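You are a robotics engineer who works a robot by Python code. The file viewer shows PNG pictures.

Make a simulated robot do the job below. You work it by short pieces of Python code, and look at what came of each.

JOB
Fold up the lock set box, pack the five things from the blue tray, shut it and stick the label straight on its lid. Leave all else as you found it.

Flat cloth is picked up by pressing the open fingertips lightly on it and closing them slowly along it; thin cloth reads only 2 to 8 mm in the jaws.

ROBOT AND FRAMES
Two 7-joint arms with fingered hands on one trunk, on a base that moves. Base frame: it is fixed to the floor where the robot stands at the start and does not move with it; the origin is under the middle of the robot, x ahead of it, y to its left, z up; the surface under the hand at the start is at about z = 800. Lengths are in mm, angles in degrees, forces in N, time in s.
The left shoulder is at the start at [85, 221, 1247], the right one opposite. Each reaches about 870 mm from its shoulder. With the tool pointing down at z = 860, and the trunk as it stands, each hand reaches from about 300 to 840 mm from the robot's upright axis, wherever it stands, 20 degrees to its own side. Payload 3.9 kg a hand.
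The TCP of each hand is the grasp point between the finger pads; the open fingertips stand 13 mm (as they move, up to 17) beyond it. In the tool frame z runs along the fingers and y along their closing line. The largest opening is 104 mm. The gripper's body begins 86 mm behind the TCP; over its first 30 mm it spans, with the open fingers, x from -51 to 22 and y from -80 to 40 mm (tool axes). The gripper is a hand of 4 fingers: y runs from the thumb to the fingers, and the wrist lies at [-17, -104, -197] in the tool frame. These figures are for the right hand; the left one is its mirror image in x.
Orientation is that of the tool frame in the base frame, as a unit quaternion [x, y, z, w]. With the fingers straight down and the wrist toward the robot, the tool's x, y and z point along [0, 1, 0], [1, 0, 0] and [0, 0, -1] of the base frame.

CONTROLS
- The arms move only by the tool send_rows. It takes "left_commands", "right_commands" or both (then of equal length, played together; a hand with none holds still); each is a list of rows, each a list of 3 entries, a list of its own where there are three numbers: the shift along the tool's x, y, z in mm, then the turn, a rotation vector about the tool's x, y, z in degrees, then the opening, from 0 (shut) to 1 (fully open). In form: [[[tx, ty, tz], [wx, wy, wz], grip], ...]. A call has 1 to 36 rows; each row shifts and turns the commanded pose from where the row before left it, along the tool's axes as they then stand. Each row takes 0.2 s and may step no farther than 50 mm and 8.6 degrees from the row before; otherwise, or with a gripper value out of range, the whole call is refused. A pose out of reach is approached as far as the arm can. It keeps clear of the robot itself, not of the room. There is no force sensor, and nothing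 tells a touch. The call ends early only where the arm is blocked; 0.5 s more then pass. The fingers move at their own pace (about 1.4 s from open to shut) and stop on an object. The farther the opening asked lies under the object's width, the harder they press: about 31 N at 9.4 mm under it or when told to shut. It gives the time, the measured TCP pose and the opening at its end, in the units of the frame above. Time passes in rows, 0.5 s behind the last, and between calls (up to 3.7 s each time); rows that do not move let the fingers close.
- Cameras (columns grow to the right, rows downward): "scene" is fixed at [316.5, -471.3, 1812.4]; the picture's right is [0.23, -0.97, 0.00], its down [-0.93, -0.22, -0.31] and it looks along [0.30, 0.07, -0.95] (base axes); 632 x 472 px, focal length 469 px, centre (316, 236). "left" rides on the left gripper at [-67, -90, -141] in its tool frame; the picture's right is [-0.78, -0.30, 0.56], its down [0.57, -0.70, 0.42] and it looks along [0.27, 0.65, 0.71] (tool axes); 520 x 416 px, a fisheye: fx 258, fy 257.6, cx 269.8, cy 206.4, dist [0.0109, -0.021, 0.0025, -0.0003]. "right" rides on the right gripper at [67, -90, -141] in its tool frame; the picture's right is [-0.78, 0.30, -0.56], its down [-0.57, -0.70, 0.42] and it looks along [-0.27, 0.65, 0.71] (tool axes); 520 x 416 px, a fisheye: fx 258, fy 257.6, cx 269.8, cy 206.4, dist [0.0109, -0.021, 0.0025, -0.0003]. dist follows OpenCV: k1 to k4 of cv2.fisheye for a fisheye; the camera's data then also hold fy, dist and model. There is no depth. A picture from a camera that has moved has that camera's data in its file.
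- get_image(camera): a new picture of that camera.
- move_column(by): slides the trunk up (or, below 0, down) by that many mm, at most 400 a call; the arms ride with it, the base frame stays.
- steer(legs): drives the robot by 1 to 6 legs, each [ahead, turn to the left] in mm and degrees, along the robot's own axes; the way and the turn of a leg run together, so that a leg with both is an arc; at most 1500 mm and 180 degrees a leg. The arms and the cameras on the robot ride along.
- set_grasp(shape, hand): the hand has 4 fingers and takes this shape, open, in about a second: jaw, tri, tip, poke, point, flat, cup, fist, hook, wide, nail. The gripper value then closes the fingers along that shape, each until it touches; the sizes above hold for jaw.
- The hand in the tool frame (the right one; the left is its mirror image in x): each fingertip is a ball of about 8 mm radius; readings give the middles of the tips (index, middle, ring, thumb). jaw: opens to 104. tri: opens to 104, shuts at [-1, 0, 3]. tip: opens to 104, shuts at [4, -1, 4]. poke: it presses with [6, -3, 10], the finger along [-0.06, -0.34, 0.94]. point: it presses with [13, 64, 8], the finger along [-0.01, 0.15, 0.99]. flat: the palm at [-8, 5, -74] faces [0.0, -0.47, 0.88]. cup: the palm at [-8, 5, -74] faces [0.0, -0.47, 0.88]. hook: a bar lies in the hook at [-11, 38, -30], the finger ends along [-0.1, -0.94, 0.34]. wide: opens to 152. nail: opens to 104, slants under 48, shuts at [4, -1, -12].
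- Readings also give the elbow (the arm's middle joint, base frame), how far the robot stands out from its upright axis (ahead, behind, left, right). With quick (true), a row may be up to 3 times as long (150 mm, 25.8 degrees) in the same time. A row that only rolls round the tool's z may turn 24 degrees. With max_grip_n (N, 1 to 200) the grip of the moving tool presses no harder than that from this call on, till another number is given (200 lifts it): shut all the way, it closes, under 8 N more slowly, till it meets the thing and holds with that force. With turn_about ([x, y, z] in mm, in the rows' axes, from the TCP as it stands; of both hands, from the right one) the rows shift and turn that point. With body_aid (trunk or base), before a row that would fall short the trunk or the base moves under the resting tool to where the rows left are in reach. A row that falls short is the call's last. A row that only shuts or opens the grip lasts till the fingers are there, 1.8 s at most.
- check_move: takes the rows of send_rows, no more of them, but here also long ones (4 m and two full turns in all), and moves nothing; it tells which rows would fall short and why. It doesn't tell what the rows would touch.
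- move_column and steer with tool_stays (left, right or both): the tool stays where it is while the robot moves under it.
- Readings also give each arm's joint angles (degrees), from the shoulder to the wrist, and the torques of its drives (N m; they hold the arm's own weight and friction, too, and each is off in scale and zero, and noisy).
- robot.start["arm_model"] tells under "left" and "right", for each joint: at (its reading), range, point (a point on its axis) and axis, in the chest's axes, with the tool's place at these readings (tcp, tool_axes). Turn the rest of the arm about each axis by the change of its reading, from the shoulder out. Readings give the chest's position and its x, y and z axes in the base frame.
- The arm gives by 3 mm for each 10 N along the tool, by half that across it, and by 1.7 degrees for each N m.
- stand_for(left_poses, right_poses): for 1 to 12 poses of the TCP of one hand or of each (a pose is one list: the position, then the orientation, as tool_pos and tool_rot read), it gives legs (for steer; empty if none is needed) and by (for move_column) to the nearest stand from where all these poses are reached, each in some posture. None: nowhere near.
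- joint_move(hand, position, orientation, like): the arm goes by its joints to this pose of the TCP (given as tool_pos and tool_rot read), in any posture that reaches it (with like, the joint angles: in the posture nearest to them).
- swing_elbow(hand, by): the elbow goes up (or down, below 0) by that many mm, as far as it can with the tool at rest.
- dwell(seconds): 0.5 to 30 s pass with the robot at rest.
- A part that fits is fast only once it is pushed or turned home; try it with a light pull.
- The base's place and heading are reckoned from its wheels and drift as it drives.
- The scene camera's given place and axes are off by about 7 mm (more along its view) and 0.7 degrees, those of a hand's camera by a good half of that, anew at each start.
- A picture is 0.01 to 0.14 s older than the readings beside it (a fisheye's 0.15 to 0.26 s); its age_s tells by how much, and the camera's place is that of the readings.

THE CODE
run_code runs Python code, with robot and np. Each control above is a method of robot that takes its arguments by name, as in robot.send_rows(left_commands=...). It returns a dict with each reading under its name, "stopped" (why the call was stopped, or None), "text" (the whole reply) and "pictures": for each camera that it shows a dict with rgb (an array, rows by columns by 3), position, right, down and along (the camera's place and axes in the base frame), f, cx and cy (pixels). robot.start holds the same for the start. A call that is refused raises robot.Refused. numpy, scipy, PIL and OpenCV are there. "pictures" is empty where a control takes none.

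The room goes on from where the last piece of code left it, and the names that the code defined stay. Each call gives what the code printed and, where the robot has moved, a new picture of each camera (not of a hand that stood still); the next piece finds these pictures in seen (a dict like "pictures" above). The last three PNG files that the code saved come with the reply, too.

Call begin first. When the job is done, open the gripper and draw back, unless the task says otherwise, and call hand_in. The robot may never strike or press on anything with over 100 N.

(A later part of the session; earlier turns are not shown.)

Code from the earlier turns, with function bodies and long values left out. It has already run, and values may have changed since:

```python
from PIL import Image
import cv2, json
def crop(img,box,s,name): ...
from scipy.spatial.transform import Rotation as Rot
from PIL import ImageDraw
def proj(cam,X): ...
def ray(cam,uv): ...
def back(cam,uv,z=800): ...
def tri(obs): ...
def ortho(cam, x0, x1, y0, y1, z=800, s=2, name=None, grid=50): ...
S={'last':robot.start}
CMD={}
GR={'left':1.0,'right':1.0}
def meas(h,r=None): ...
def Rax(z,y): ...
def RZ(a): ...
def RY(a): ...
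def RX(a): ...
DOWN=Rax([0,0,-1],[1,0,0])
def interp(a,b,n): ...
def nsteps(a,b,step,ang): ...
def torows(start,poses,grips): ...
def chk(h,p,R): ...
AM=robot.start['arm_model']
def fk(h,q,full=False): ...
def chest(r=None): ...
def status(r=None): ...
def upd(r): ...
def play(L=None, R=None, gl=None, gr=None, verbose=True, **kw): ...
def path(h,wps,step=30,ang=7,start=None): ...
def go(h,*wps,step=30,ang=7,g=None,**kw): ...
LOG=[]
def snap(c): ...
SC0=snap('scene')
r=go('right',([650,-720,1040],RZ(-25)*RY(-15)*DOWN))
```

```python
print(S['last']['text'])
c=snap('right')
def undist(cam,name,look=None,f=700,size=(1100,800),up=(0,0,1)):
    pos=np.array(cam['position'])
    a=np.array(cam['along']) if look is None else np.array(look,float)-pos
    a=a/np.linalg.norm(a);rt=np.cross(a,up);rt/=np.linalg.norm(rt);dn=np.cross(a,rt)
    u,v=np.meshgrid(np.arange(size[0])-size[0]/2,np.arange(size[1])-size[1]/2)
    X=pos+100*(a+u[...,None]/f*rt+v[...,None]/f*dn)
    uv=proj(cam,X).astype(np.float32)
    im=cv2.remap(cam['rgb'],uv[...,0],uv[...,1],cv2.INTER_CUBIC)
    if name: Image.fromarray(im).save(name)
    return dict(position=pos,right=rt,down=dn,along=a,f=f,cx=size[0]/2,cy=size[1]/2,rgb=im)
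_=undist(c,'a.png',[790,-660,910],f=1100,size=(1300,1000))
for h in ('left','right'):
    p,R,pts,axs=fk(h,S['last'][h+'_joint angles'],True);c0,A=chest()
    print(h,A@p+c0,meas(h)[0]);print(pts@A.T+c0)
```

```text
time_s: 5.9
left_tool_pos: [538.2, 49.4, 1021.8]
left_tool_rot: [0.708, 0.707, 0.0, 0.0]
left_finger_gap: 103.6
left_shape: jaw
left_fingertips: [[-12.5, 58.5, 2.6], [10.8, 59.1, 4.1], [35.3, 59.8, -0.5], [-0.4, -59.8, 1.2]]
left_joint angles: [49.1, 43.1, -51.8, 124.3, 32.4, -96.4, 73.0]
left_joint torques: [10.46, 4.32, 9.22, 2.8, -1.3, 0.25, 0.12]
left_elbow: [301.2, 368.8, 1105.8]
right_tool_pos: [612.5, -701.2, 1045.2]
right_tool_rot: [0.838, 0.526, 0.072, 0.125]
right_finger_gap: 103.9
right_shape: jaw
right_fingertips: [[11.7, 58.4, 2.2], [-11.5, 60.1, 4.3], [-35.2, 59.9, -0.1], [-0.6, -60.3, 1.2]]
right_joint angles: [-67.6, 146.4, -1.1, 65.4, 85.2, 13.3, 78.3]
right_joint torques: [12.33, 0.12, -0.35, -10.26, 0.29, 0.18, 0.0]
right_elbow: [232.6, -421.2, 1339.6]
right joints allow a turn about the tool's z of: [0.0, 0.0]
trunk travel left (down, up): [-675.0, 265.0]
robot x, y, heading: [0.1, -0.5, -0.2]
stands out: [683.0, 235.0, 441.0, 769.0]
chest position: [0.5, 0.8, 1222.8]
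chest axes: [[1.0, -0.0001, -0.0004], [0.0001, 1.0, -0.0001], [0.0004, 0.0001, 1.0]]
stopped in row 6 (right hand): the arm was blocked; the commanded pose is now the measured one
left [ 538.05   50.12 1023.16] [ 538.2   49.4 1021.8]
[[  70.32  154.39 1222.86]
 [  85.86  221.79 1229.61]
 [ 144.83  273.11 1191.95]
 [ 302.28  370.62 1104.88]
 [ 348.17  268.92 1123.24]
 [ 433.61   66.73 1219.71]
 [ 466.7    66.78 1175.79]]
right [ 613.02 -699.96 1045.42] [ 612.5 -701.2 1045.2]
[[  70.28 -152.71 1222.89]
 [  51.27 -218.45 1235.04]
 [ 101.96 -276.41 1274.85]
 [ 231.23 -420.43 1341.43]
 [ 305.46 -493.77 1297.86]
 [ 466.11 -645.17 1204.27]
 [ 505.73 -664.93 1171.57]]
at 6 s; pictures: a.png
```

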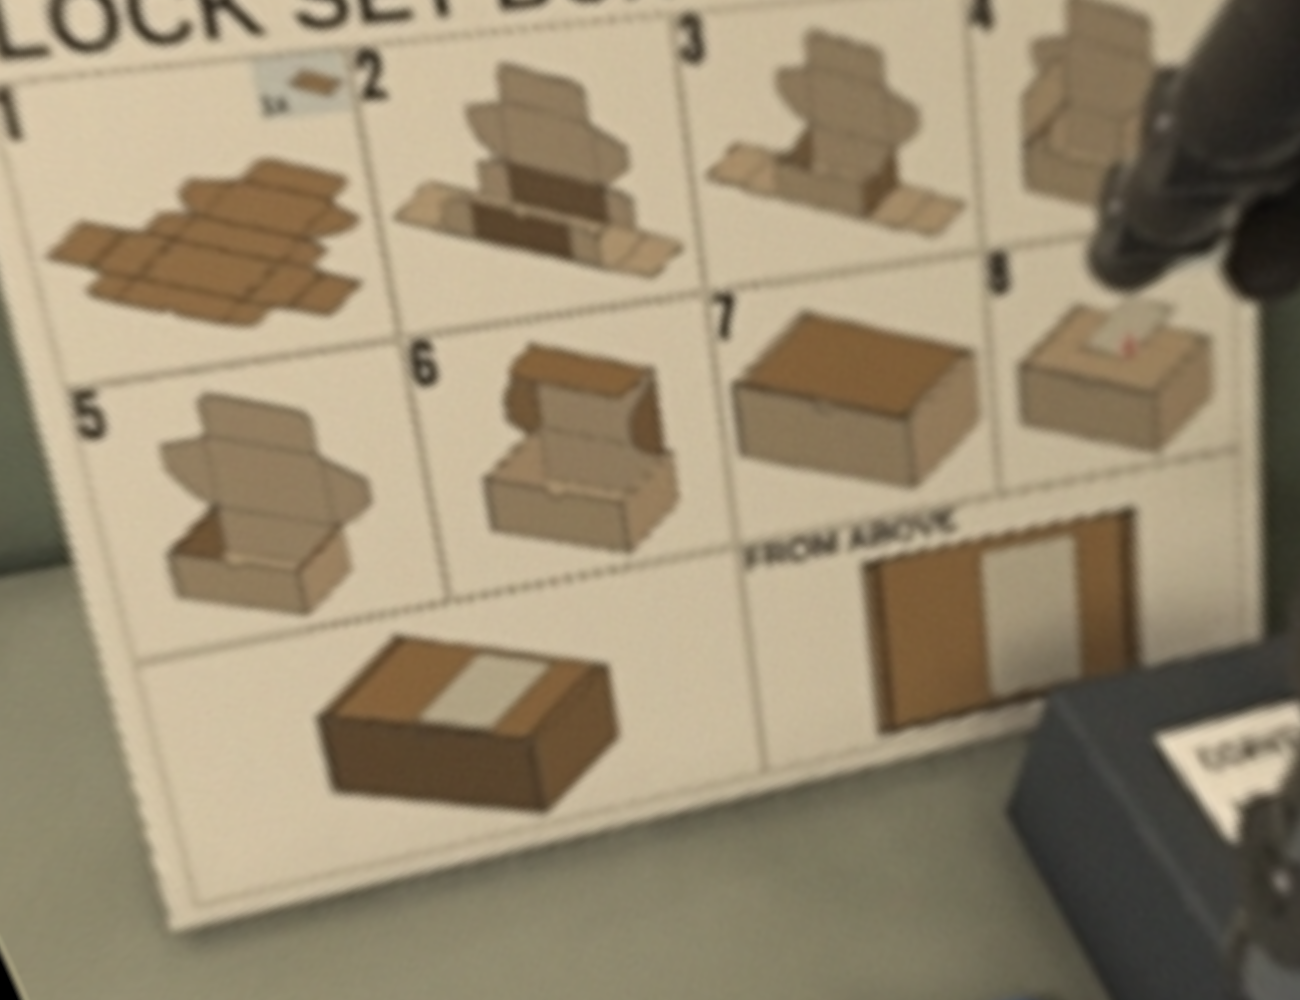

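```python
r=go('right',[520,-600,1130],step=20)
from scipy.optimize import least_squares
RNG=np.array(AM['left']['range'])
def jac(h,q):
    p,R,pts,axs=fk(h,q,True)
    return p,R,np.vstack([np.cross(axs,p-pts).T,axs.T]),pts
# fast fk
_AX={h:np.array(AM[h]['axis'])/np.linalg.norm(AM[h]['axis'],axis=1)[:,None] for h in AM}
_PT={h:np.array(AM[h]['point']) for h in AM}
_K={h:[np.array([[0,-a[2],a[1]],[a[2],0,-a[0]],[-a[1],a[0],0]]) for a in _AX[h]] for h in AM}
_TA={h:Rot.from_matrix(np.array(AM[h]['tool_axes']).T).as_matrix() for h in AM}
def fk(h,q,full=False):
    m=AM[h];R=np.eye(3);t=np.zeros(3);pts=np.zeros((7,3));axs=np.zeros((7,3))
    for i in range(7):
        p=_PT[h][i];pts[i]=R@p+t;axs[i]=R@_AX[h][i]
        a=np.radians(q[i]-m['at'][i]);K=_K[h][i]
        Ri=np.eye(3)+np.sin(a)*K+(1-np.cos(a))*K@K
        t=t+R@(p-Ri@p);R=R@Ri
    P_=R@np.array(m['tcp'])+t;RR=R@_TA[h]
    return (P_,RR,pts,axs) if full else (P_,RR)
def ik(h,p,R,q0,ch=None,iters=60,center=0.0):
    c0,A=ch or chest();pt=A.T@(np.array(p,float)-c0);Rt=A.T@R.as_matrix();q=np.array(q0,float)
    mid=RNG.mean(1);half=(RNG[:,1]-RNG[:,0])/2
    for it in range(iters):
        pp,RR,J,pts=jac(h,q)
        e=np.r_[pt-pp,200*Rot.from_matrix(Rt@RR.T).as_rotvec()];J=J.copy();J[3:]*=200
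        Jp=J.T@np.linalg.inv(J@J.T+25*np.eye(6))
        dq=np.degrees(Jp@e)
        if center and it<iters-8:
            u=(q-mid)/half; dq+=(np.eye(7)-Jp@J)@(-center*u**5*60/half*100)
        m=np.abs(dq).max()
        if m>15: dq*=15/m
        q=np.clip(q+dq,RNG[:,0]+1,RNG[:,1]-1)
        if not center and np.linalg.norm(e)<0.3: break
    pp,RR,J,pts=jac(h,q)
    e=np.r_[pt-pp,200*Rot.from_matrix(Rt@RR.T).as_rotvec()]
    return q,np.linalg.norm(e),pts@A.T+c0
q,e,pts=ik('right',[430,-300,1120],DOWN,[46,42,-52,123,29,-95,72],center=.2);print(q,e,pts[3])
```

```text
left p [ 538.    49.1 1022. ] err [ 0.2 -0.2 -0.1] aerr [0. 0. 0.] gap 103.6 q [49, 43, -52, 124, 32, -96, 73]
right p [ 521.2 -601.4 1127.4] err [ 1.2 -1.4 -2.6] aerr [0. 0. 0.] gap 103.9 q [-34, 86, 37, 109, 56, -52, 45]
t 8.8 stopped None
[-26.14  86.85  40.26 143.    74.2  -74.99  50.73] 33.30391345919317 [  45.75 -513.55 1226.44]
at 9 s; pictures: scene, right
```

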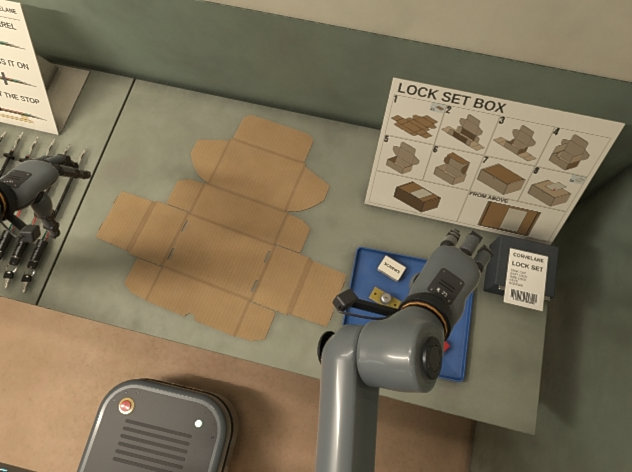

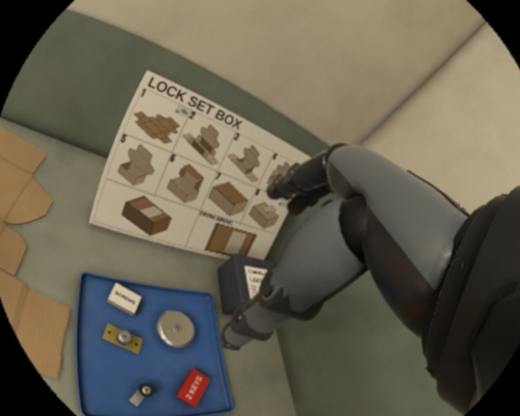

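```python
def ok(h,wps,step=45,ang=8):
    T=path(h,wps,step,ang)
    r=robot.check_move(**{h+'_commands':torows(CMD[h],T[:36],[GR[h]]*len(T[:36]))})
    return r['text']
print(ok('left',[([400,400,1100],RZ(45)*DOWN),([100,620,1050],RZ(110)*DOWN)]))
print(ok('right',[([520,-300,1080],RZ(20)*DOWN)]))
```

```text
left hand would fall short: row 5, 6, 7, 10, 11, 12 (row 5: joint 4, 6 at its end (1 is at the shoulder); short by 8.0 mm and 1.0 degrees; another posture of the arm reaches the last pose; with body_aid the robot looks for a place from which the rows are in reach)
left fingertips at the last pose, as now bent (base frame): [[90.0, 679.0, 1047.0], [68.0, 672.0, 1046.0], [46.0, 664.0, 1050.0], [120.0, 563.0, 1049.0]]
every row is in reach
right fingertips at the last pose, as now bent (base frame): [[572.0, -269.0, 1077.0], [580.0, -290.0, 1076.0], [589.0, -313.0, 1080.0], [464.0, -321.0, 1079.0]]
at 9 s; pictures: scene
```

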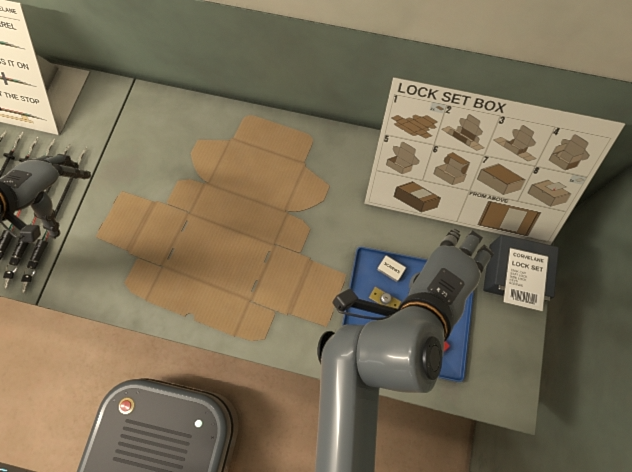

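```python
def col(by,**kw):
    r=upd(robot.move_column(by=by,**kw))
    for h in ('left','right'):
        if kw.get('tool_stays') not in (h,'both'): CMD[h]=(CMD[h][0]+[0,0,by],CMD[h][1])
    status();return r
col(100,tool_stays='both')
t=ok('right',[([480,-400,1080],RZ(30)*DOWN),([400,-300,1050],RZ(110)*DOWN)]);print(t)
if t.startswith('every'):
    go('right',([480,-400,1080],RZ(30)*DOWN),([400,-300,1050],RZ(110)*DOWN),step=25,ang=6)
print(S['last']['chest position'])
```

```text
left p [ 537.9   49.2 1021.9] err [ 0.1 -0.1 -0.2] aerr [0.08 0.08 0.  ] gap 103.6 q [42, 42, -61, 119, 21, -85, 76]
right p [ 520.9 -601.1 1127.1] err [ 0.9 -1.1 -2.9] aerr [0. 0. 0.] gap 103.9 q [-33, 84, 20, 108, 41, -40, 55]
t 10.8 stopped None
every row is in reach
right fingertips at the last pose, as now bent (base frame): [[370.0, -250.0, 1045.0], [391.0, -241.0, 1044.0], [414.0, -233.0, 1048.0], [422.0, -358.0, 1047.0]]
left p [ 538.    49.  1022.2] err [ 0.2 -0.3  0.1] aerr [0. 0. 0.] gap 103.6 q [42, 42, -61, 118, 21, -85, 75]
right p [ 401.7 -302.6 1049.9] err [ 1.7 -2.6 -0.1] aerr [ 0.06 -0.34 -0.08] gap 103.9 q [9, 83, -12, 118, 119, -82, -81]
t 16.2 stopped None
[1.1, 0.5, 1323.5]
at 16 s; pictures: scene, right
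```

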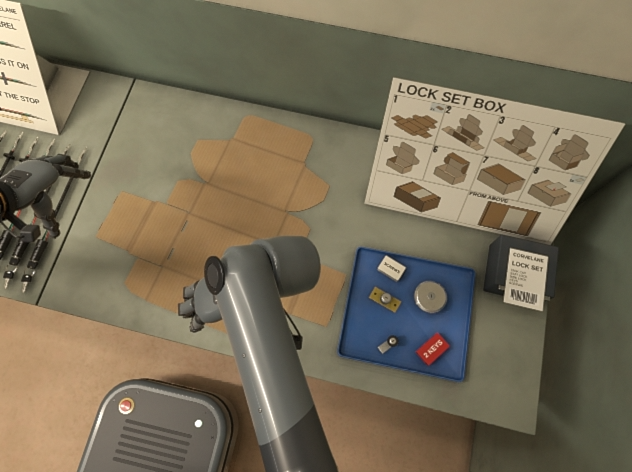

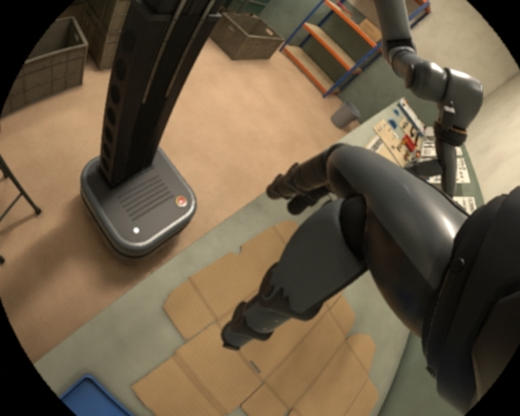

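```python
c=snap('right')
ortho(c,-1400,500,-1200,1000,z=0,s=0.5,name='a.png',grid=200)
crop(c['rgb'],(0,0,260,300),3,'b.png')
for uv in [(38,212),(0,262),(82,88),(3,115)]: print(back(c,uv,0))
```

```text
[-245.84 -408.05    0.  ]
[-149.88 -703.92    0.  ]
[-909.38  131.89    0.  ]
[-956.91 -429.94    0.  ]
at 16 s; pictures: a.png, b.png
```

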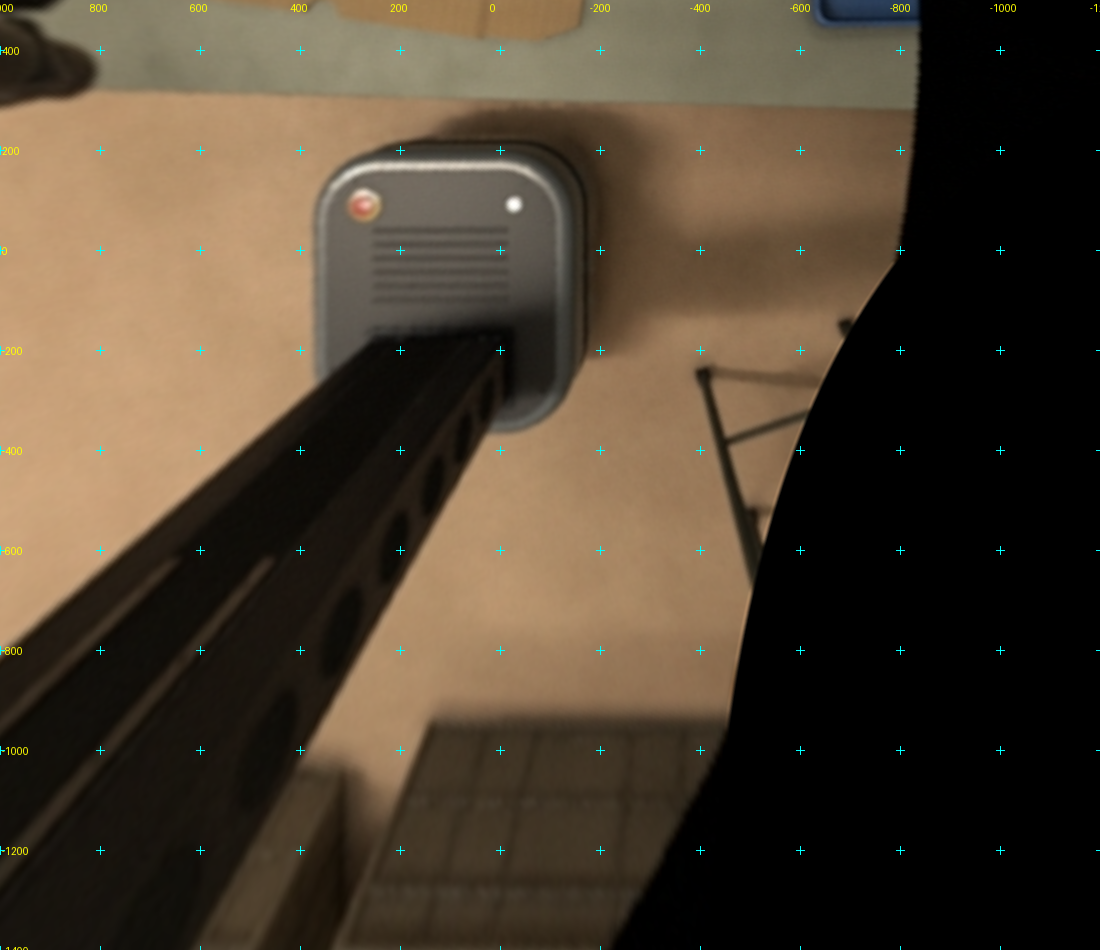

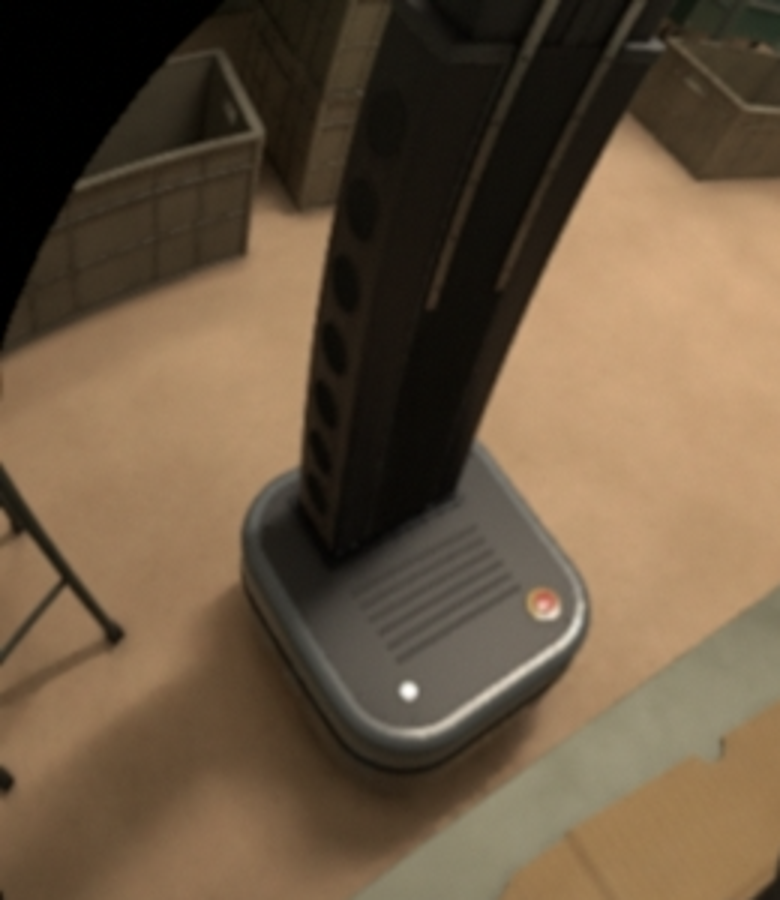

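```python
print(back(SC0,(57,133),800),back(SC0,(88,70),800))
go('right',([500,-250,1060],RZ(20)*DOWN),step=25,ang=7)
print(S['last']['stands out'])
r=upd(robot.steer(legs=[[0,90]]));print(r['stopped'],r['robot x, y, heading'])
if not r['stopped']:
    r=upd(robot.steer(legs=[[-175,0]]));print(r['stopped'],r['robot x, y, heading'])
if not r['stopped']:
    r=upd(robot.steer(legs=[[0,-90]]));print(r['stopped'],r['robot x, y, heading'])
for h in CMD: CMD[h]=meas(h)
print(r['text'])
```

```text
[748.76 281.16 800.  ] [937.9  276.15 800.  ]
left p [ 538.1   49.1 1022.1] err [ 0.3 -0.2  0. ] aerr [0. 0. 0.] gap 103.6 q [42, 42, -61, 118, 21, -85, 76]
right p [ 502.9 -252.9 1059.2] err [ 2.9 -2.9 -0.8] aerr [ 0.29  0.22 -0.3 ] gap 103.9 q [10, 83, -26, 133, 52, -52, 38]
t 19.7 stopped None
[615.0, 235.0, 443.0, 577.0]
None [-1.5, -2.2, 90.8]
None [5.2, -179.8, 90.8]
None [4.4, -178.0, 5.1]
time_s: 29.8
left_tool_pos: [534.8, -76.6, 1022.8]
left_tool_rot: [0.672, 0.74, 0.0, 0.0]
left_finger_gap: 103.6
left_shape: jaw
left_fingertips: [[-12.5, 58.5, 2.6], [10.8, 59.1, 4.1], [35.3, 59.8, -0.5], [-0.4, -59.8, 1.2]]
left_joint angles: [41.6, 42.3, -60.7, 118.4, 20.9, -85.2, 75.4]
left_joint torques: [9.36, 4.5, 9.0, 4.21, -1.33, 0.28, 0.14]
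left_elbow: [242.8, 218.8, 1171.1]
right_tool_pos: [527.2, -380.4, 1058.4]
right_tool_rot: [0.535, 0.845, 0.001, -0.002]
right_finger_gap: 103.9
right_shape: jaw
right_fingertips: [[11.7, 58.4, 2.2], [-11.5, 60.1, 4.3], [-35.2, 59.9, -0.1], [-0.6, -60.3, 1.2]]
right_joint angles: [10.1, 82.6, -25.6, 133.2, 52.1, -52.2, 38.1]
right_joint torques: [8.86, 4.96, 9.16, 2.92, -1.17, 0.7, 0.01]
right_elbow: [175.9, -671.0, 1281.6]
trunk travel left (down, up): [-776.0, 164.0]
robot x, y, heading: [4.4, -178.0, 5.1]
stands out: [615.0, 244.0, 443.0, 577.0]
chest position: [4.3, -177.0, 1322.3]
chest axes: [[0.9955, 0.0951, -0.0002], [-0.0951, 0.9955, -0.0003], [0.0002, 0.0003, 1.0]]
at 30 s; pictures: scene, right, left
```

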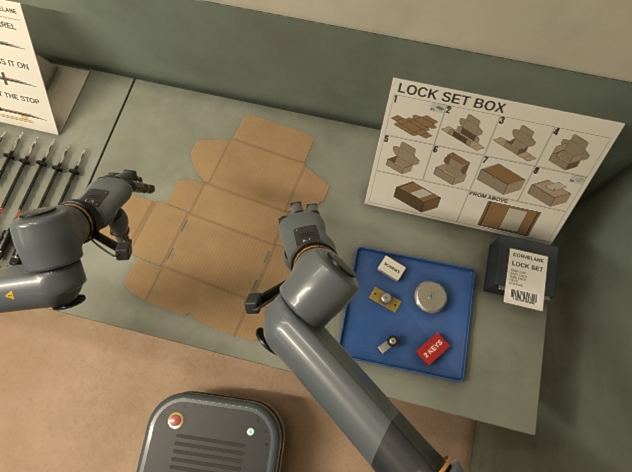

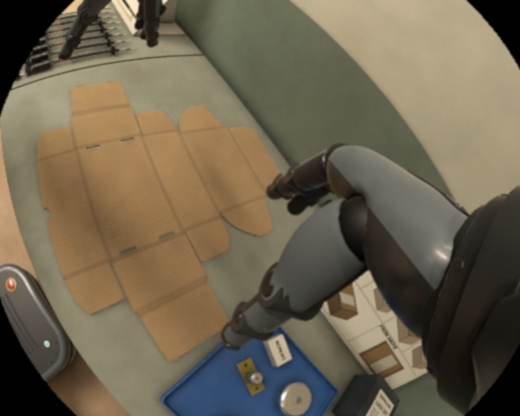

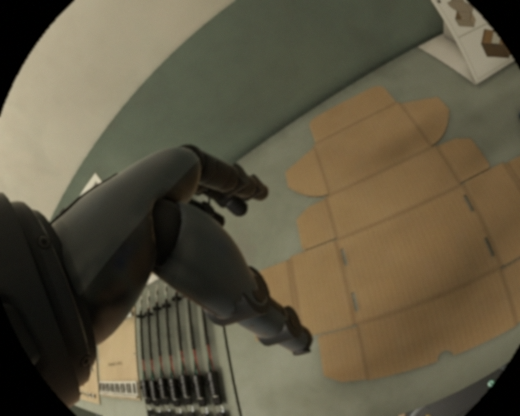

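```python
r=upd(robot.steer(legs=[[0,-7],[40,0]]));print(r['stopped'],r['robot x, y, heading'])
for h in CMD: CMD[h]=meas(h)
status();print(r['chest position'],r['chest axes'])
LOG0=LOG;LOG=[]
a=snap('left');b=snap('right');s=snap('scene')
ortho(a,330,930,-520,130,s=1.5,name='a.png')
ortho(b,330,930,-520,130,s=1.5,name='b.png')
```

```text
None [42.0, -180.5, -1.3]
left p [ 584.7 -143.7 1021.9] err [0. 0. 0.] aerr [0. 0. 0.] gap 103.6 q [42, 42, -61, 118, 21, -85, 75]
right p [ 541.3 -444.4 1057.6] err [0. 0. 0.] aerr [0. 0. 0.] gap 103.9 q [10, 82, -26, 133, 52, -52, 38]
t 31.9 stopped None
[46.5, -180.0, 1322.7] [[0.9997, -0.0262, -0.0016], [0.0262, 0.9997, 0.0007], [0.0016, -0.0007, 1.0]]
at 32 s; pictures: scene, right, left, a.png, b.png
```

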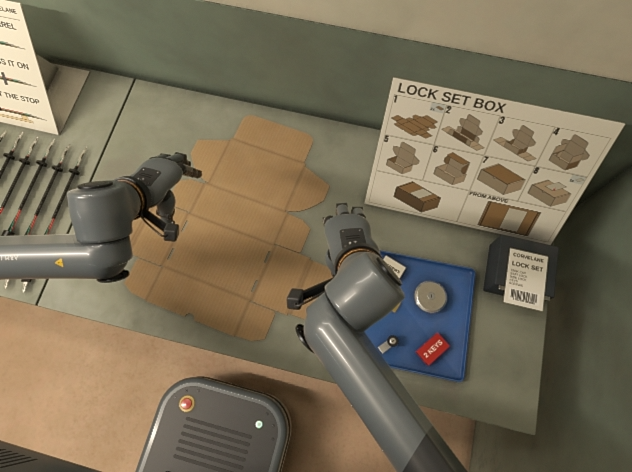

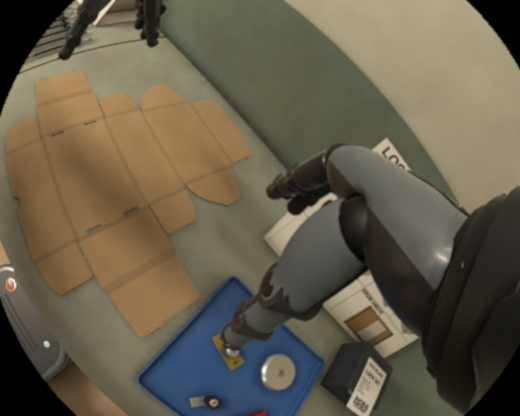

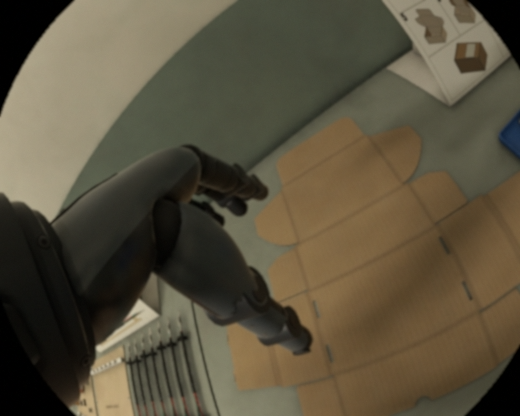

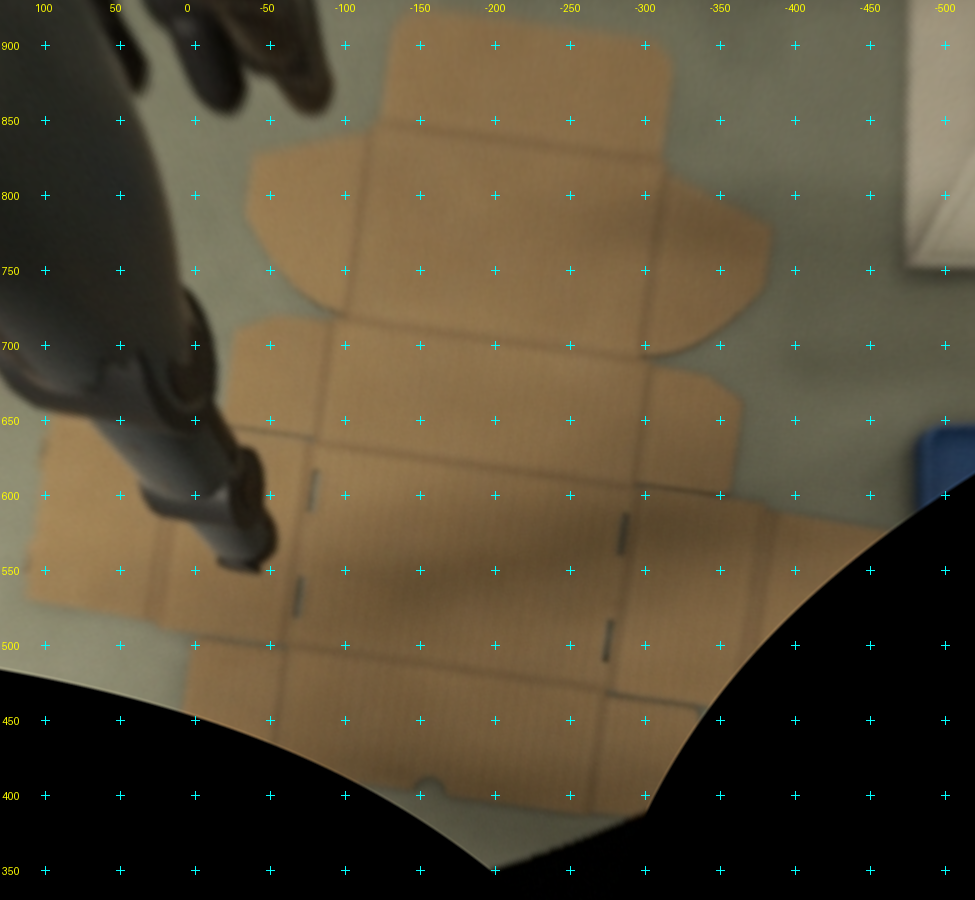

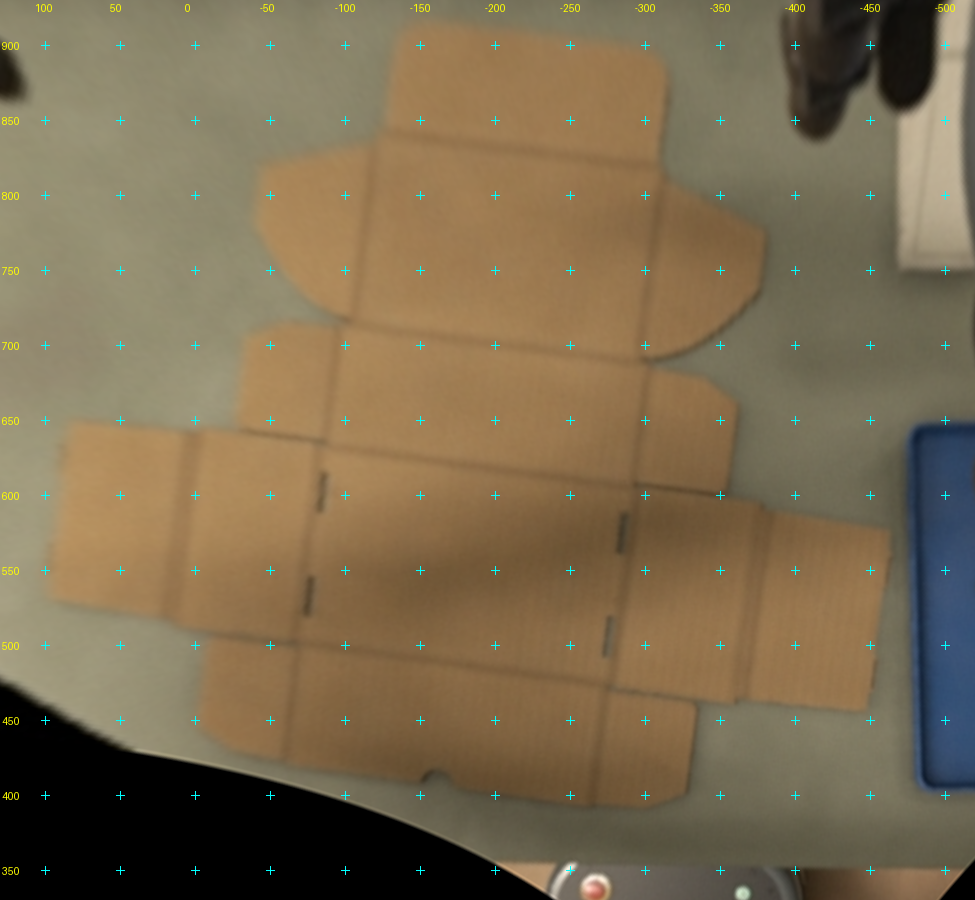

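```python
def hold(h,n=2,g=None,**kw):
    T=[CMD[h]]*n
    return play(L=T,gl=g,**kw) if h=='left' else play(R=T,gr=g,**kw)
def sgo(h,*wps,**kw):
    t=ok(h,wps)
    if not t.startswith('every'):
        print('NOT OK',t);return None
    return go(h,*wps,**kw)
sgo('left',([520,80,1050],RZ(-10)*DOWN),step=25,ang=6);hold('left',verbose=False);snap('left')
for p,R in [([540,-330,960],RZ(0)*DOWN),([620,-330,900],RZ(10)*DOWN),([560,-250,920],RZ(50)*DOWN),([680,-300,960],RZ(20)*RY(-20)*DOWN),([520,-420,900],RZ(10)*RY(-20)*DOWN),([560,-520,1050],RZ(0)*RY(-10)*DOWN)]:
    if sgo('right',(p,R),step=25,ang=6,verbose=False):
        hold('right',verbose=False);snap('right');print(meas('right')[0]-CMD['right'][0],np.round(S['last']['right_joint angles']))
for p,R in [([540,-50,960],RZ(0)*DOWN),([620,-50,900],RZ(-10)*DOWN),([560,-130,920],RZ(-50)*DOWN),([680,-80,960],RZ(-20)*RY(-20)*DOWN),([540,60,900],RZ(-10)*RY(-20)*DOWN),([520,120,1020],RZ(-10)*RY(-10)*DOWN)]:
    if sgo('left',(p,R),step=25,ang=6,verbose=False):
        hold('left',verbose=False);snap('left');print(meas('left')[0]-CMD['left'][0],np.round(S['last']['left_joint angles']))
snap('scene')
def sheet(ims,name,cols=3,s=1):
    ims=[np.array(i) for i in ims];h=max(i.shape[0] for i in ims);w=max(i.shape[1] for i in ims)
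    rows=(len(ims)+cols-1)//cols;o=np.zeros((rows*h,cols*w,3),np.uint8)
    for k,i in enumerate(ims): o[k//cols*h:k//cols*h+i.shape[0],k%cols*w:k%cols*w+i.shape[1]]=i
    im=Image.fromarray(o)
    if s!=1: im=im.resize((int(im.width*s),int(im.height*s)),Image.BICUBIC)
    im.save(name)
sheet([d['rgb'] for d in LOG[4:-1]],'a.png',4,0.75)
print([d['name'] for d in LOG])
```

```text
left p [ 517.9   81.2 1051.1] err [-2.1  1.2  1.1] aerr [-0.03 -0.32  0.02] gap 103.6 q [7, 100, -32, 140, 38, -44, 66]
right p [ 539.  -443.6 1058.4] err [-2.3  0.8  0.8] aerr [-0.07 -0.09 -0.  ] gap 103.9 q [10, 82, -26, 133, 52, -52, 38]
t 34.3 stopped None
[-1.   1.8 -1.7] [ 17.  50. -50. 124.  11. -73.  65.]
[-2.1  4.1  1.3] [ 27.  45. -54. 102.  19. -56.  53.]
[ 0.9  0.5 -0.2] [ 36.  51. -64. 111.  43. -45.  18.]
[-2.3  0.5 -1.5] [ 23.  40. -46.  99.   8. -37.  44.]
[-2.1  1.3 -1.2] [-17.  47. -30. 116. -16. -28.  55.]
[0.8 0.4 0.1] [ -7.  78. -15. 129.  29. -47.  56.]
[-1.8 -1.1 -1.4] [ 21.  55. -56. 126.  11. -74.  74.]
[-0.1  1.4 -0.5] [ 29.  49. -59. 103.  18. -55.  61.]
[-1.9 -1.6  0.4] [ 40.  55. -70. 113.  39. -42.  28.]
[-0.9  0.6  0.2] [ 24.  44. -50. 100.   3. -38.  55.]
[-2.6  1.9  1.8] [-15.  53. -32. 114. -22. -28.  68.]
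[-3.5  2.2 -1.3] [-26.  93. -12. 133.  13. -30.  73.]
['left', 'right', 'scene', 'left', 'right', 'right', 'right', 'right', 'right', 'right', 'left', 'left', 'left', 'left', 'left', 'left', 'scene']
at 63 s; pictures: scene, right, left, a.png
```

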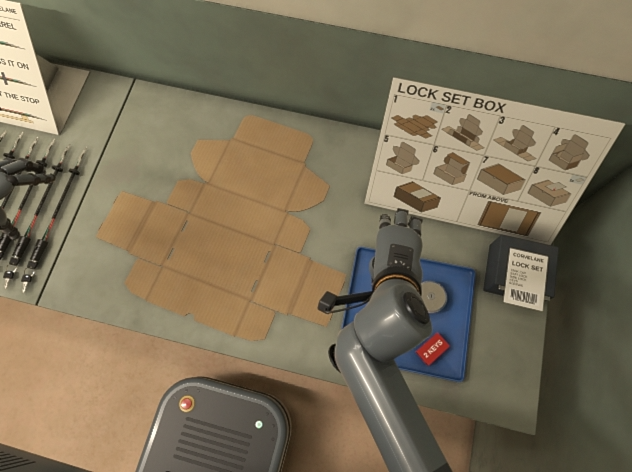

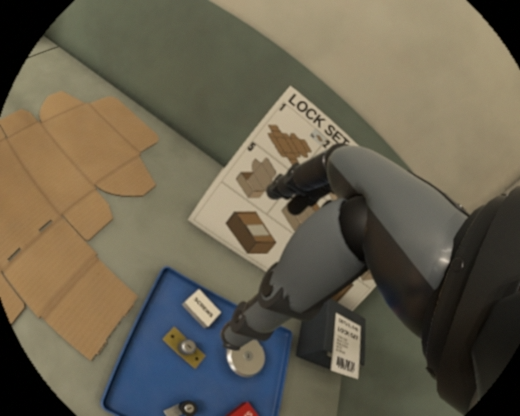

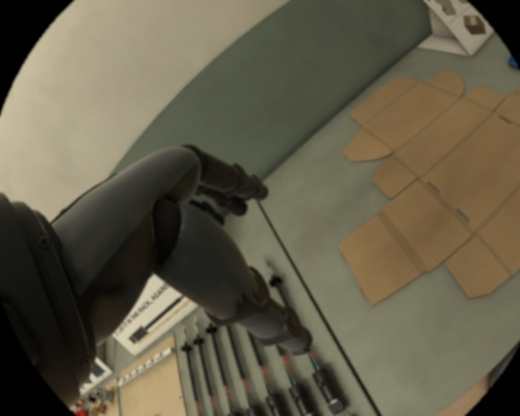

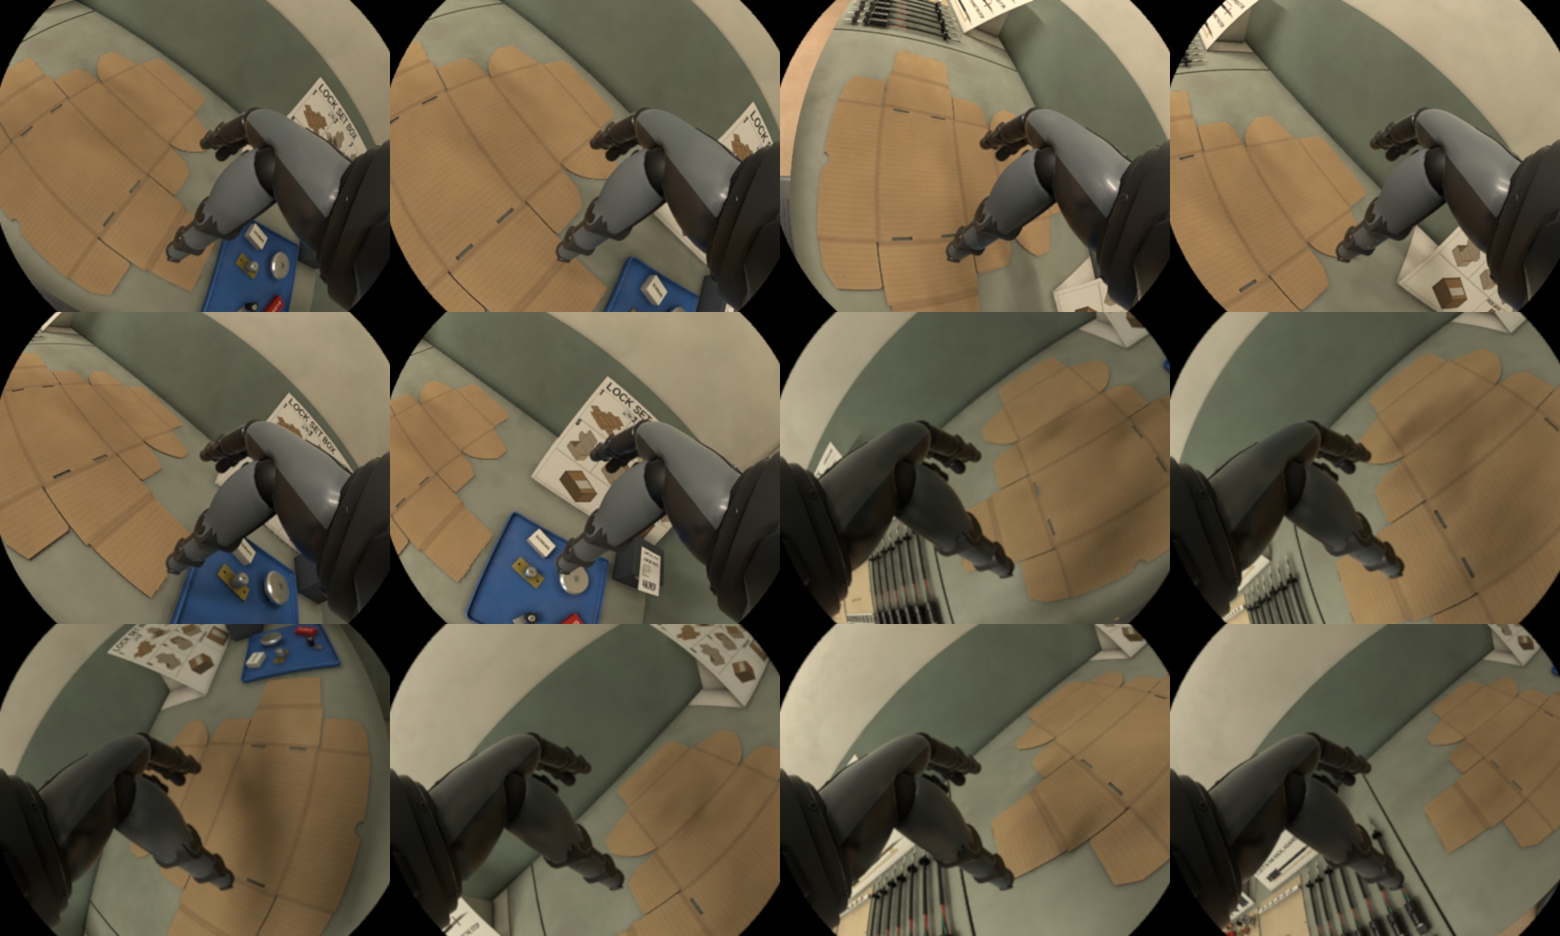

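```python
def opatch(cam,c,half,s=2):
    n=int(2*half*s)
    xs=c[0]+half-(np.arange(n)+.5)/s; ys=c[1]+half-(np.arange(n)+.5)/s
    X=np.stack([np.repeat(xs[:,None],n,1),np.repeat(ys[None],n,0),np.full((n,n),c[2])],-1)
    uv=proj(cam,X).astype(np.float32)
    im=cv2.remap(cam['rgb'],uv[...,0],uv[...,1],cv2.INTER_CUBIC).astype(np.float32)
    return im
def feat(im,kind):
    im=im+3
    if kind=='c': f=(im[...,0]-im[...,1])/(im[...,0]+im[...,1])
    else:
        g=np.log(im[...,0]);f=g-cv2.GaussianBlur(g,(0,0),10)
    return cv2.GaussianBlur(f.astype(np.float32),(0,0),1.5)
FE={'s1':(602,-85,'g'),'s2':(533,-76,'g'),'s3':(575,-285,'g'),'s4':(506,-275,'g'),
'li1':(649,82,'c'),'li2':(531,97,'c'),'ri1':(576,-463,'c'),'ri2':(457,-449,'c'),'notch':(413,-161,'c'),
'fle':(443,-4,'c'),'fre':(398,-325,'c'),'ble':(710,-36,'c'),'bre':(665,-358,'c'),'wl':(820,-43,'c'),'wr':(775,-380,'c'),
'tl':(910,-140,'c'),'tr':(890,-308,'c'),'jl':(836,-124,'c'),'jr':(812,-311,'c'),'k1':(643,-30,'c'),'k2':(601,-354,'c'),'k3':(508,-10,'c'),'k4':(463,-334,'c')}
ref=LOG[1];OBS=[]
for k,(x,y,kind) in FE.items():
    c=np.array([x,y,803.]);half=20
    T=feat(opatch(ref,c,half+10),kind)[20:-20,20:-20]
    for i,cam in enumerate(LOG):
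        if i==2: continue
        uv=proj(cam,c)
        if not(12<uv[0]<cam['rgb'].shape[1]-12 and 12<uv[1]<cam['rgb'].shape[0]-12): continue
        im=opatch(cam,c,half+26);I=feat(im,kind)
        M=cv2.matchTemplate(I,T,cv2.TM_CCOEFF_NORMED);_,mx,_,(u,v)=cv2.minMaxLoc(M)
        if mx<(0.9 if kind=='c' else 0.7) or min(u,v)<1 or max(u,v)>M.shape[0]-2: continue
        if im[v:v+80,u:u+80].mean(2).min()<28: continue
        du=.5*(M[v,u-1]-M[v,u+1])/(M[v,u-1]-2*M[v,u]+M[v,u+1]);dv=.5*(M[v-1,u]-M[v+1,u])/(M[v-1,u]-2*M[v,u]+M[v+1,u])
        X=c+[-(v+dv-52)/2,-(u+du-52)/2,0]
        OBS.append((i,k,proj(cam,X)))
print(len(OBS),[sum(o[0]==i for o in OBS) for i in range(len(LOG))])
def corr(cam,d):
    # d: shift in camera axes (3), rotation in camera axes deg (3)
    A=np.stack([cam['right'],cam['down'],cam['along']],1);A=Rot.from_matrix(A).as_matrix()
    B=A@Rot.from_rotvec(np.radians(d[3:])).as_matrix()
    o=dict(cam);o['position']=np.array(cam['position'])+A@d[:3];o['right'],o['down'],o['along']=B.T
    return o
names=list(FE);CI={'left':0,'right':1,'scene':2}
def unpack(x):
    return x[:18].reshape(3,6),x[18:18+3*len(names)].reshape(-1,3),x[18+3*len(names):].reshape(-1,6)
def res(x):
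    D,X,E=unpack(x);cams=[corr(c,D[CI[c['name']]]+E[i]) for i,c in enumerate(LOG)]
    r=[(proj(cams[i],X[names.index(k)])-uv)/0.4 for i,k,uv in OBS]
    return np.r_[np.concatenate(r),(D/np.array([[3,3,3,.4,.4,.4]]*2+[[15,15,15,1,1,1]])).ravel(),(E/np.array([.6,.6,.6,.1,.1,.1])).ravel()]
x0=np.r_[np.zeros(18),np.array([[v[0],v[1],803] for v in FE.values()]).ravel(),np.zeros(6*len(LOG))]
sol=least_squares(res,x0,loss='soft_l1',max_nfev=25)
D,XF,E=unpack(sol.x);print(D);rr=sol.fun[:2*len(OBS)]*.4;print('rms',np.sqrt(np.mean(rr**2)),np.median(abs(rr)))
for k,X in zip(names,XF): print(k,X,sum(o[1]==k for o in OBS))
print(E.std(0))
```

```text
245 [15, 22, 0, 17, 18, 12, 15, 11, 17, 13, 16, 11, 14, 9, 15, 17, 23]
[[ 3.07 -0.85  3.42 -0.14  0.06  0.09]
 [ 6.04  0.87 -2.63 -0.18 -0.62  0.43]
 [-2.3  -2.54 11.96  0.44 -0.57  0.25]]
rms 1.364151365565519 0.09014352396911818
s1 [602.3  -81.85 803.81] 14
s2 [532.33 -71.77 803.91] 12
s3 [ 573.62 -284.82  804.23] 12
s4 [ 503.63 -274.5   804.29] 8
li1 [650.79  89.35 803.27] 11
li2 [530.66 106.59 803.39] 7
ri1 [ 573.56 -464.06  803.75] 6
ri2 [ 454.02 -450.2   803.32] 6
notch [ 410.39 -156.25  802.  ] 6
fle [441.41   4.1  802.62] 6
fre [ 394.87 -324.39  802.82] 3
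ble [711.51 -32.23 803.02] 14
bre [ 664.32 -358.54  803.26] 16
wl [821.07 -41.31 803.88] 15
wr [ 773.78 -381.22  803.41] 13
tl [ 910.67 -140.04  803.62] 14
tr [ 888.98 -309.16  803.54] 14
jl [ 838.47 -122.61  802.66] 14
jr [ 812.28 -311.85  802.44] 13
k1 [644.53 -24.76 802.71] 14
k2 [ 599.92 -354.26  802.65] 13
k3 [507.36  -2.59 802.22] 7
k4 [ 460.64 -333.78  802.52] 7
[0.34 0.22 0.33 0.03 0.04 0.05]
at 63 s; pictures: none, as the robot has not moved
```

```python
CAL={'left':D[0].copy(),'right':D[1].copy(),'scene':D[2].copy()}
CALV=[corr(c,D[CI[c['name']]]+E[i]) for i,c in enumerate(LOG)]
def snap(c):
    r=robot.get_image(camera=c)
    if 'left_tool_pos' in r: S['last']=r
    d=dict(r['pictures'][c]);d['name']=c
    if c!='scene': d['tool']=meas(c)
    d=corr(d,CAL[c]);S[c]=d;return d
BOX=dict(o=np.array([552.96,-178.2,800.]),a=-8.05)
def B(x,y=None,z=None):
    v=np.array(x,float) if y is None else np.array([x,y,z],float)
    return BOX['o']+RZ(BOX['a']).apply(v)
def Bi(p): return RZ(-BOX['a']).apply(np.array(p,float)-BOX['o'])
def BR(R): return RZ(BOX['a'])*R
def bortho(cam,x0,x1,y0,y1,z=3.5,s=2,name=None,grid=50,raw=False):
    H=int((x1-x0)*s);W=int((y1-y0)*s)
    xs=x1-(np.arange(H)+.5)/s; ys=y1-(np.arange(W)+.5)/s
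    X=np.stack([np.repeat(xs[:,None],W,1),np.repeat(ys[None],H,0),np.full((H,W),z)],-1)
    X=B(X.reshape(-1,3)).reshape(H,W,3)
    uv=proj(cam,X).astype(np.float32)
    im=cv2.remap(cam['rgb'],uv[...,0],uv[...,1],cv2.INTER_CUBIC)
    if raw: return im,X,uv
    return gridim(im,x0,x1,y0,y1,s,grid,name)
def gridim(im,x0,x1,y0,y1,s,grid,name):
    im=Image.fromarray(im)
    if grid:
        d=ImageDraw.Draw(im)
        for x in range(int(np.ceil(x0/grid))*grid,int(x1)+1,grid):
            d.text((2,(x1-x)*s-5),str(x),fill=(255,255,0))
            for y in range(int(np.ceil(y0/grid))*grid,int(y1)+1,grid):
                u=(y1-y)*s;v=(x1-x)*s
                d.line([u-3,v,u+3,v],fill=(0,255,255));d.line([u,v-3,u,v+3],fill=(0,255,255))
        for y in range(int(np.ceil(y0/grid))*grid,int(y1)+1,grid):
            d.text(((y1-y)*s-10,2),str(y),fill=(255,255,0))
    if name: im.save(name)
    return im
acc=0;ws=0
for c in CALV:
    if c['name']!='right': continue
    im,X,uv=bortho(c,-170,370,-300,300,s=2.5,raw=True)
    m=np.zeros((416,520),np.uint8);cv2.circle(m,(270,206),250,255,-1)
    cv2.fillPoly(m,[np.array([(258,175),(330,135),(520,170),(520,416),(420,416),(350,290),(235,360),(212,340),(270,250)])],0)
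    w=cv2.remap(cv2.GaussianBlur(cv2.erode(m,np.ones((9,9)),borderValue=0),(0,0),3).astype(np.float32)/255,uv[...,0],uv[...,1],cv2.INTER_LINEAR)**4
    w=w*(200/np.linalg.norm(X-c['position'],axis=2))**8
    acc=acc+im*w[...,None];ws=ws+w
im=acc/(ws[...,None]+1e-12)
im=np.clip(im+1.0*(im-cv2.GaussianBlur(im,(0,0),6)),0,255).astype(np.uint8)
gridim(im,-170,370,-300,300,2.5,20,'a.png')
```

```text
at 63 s; pictures: a.png
```

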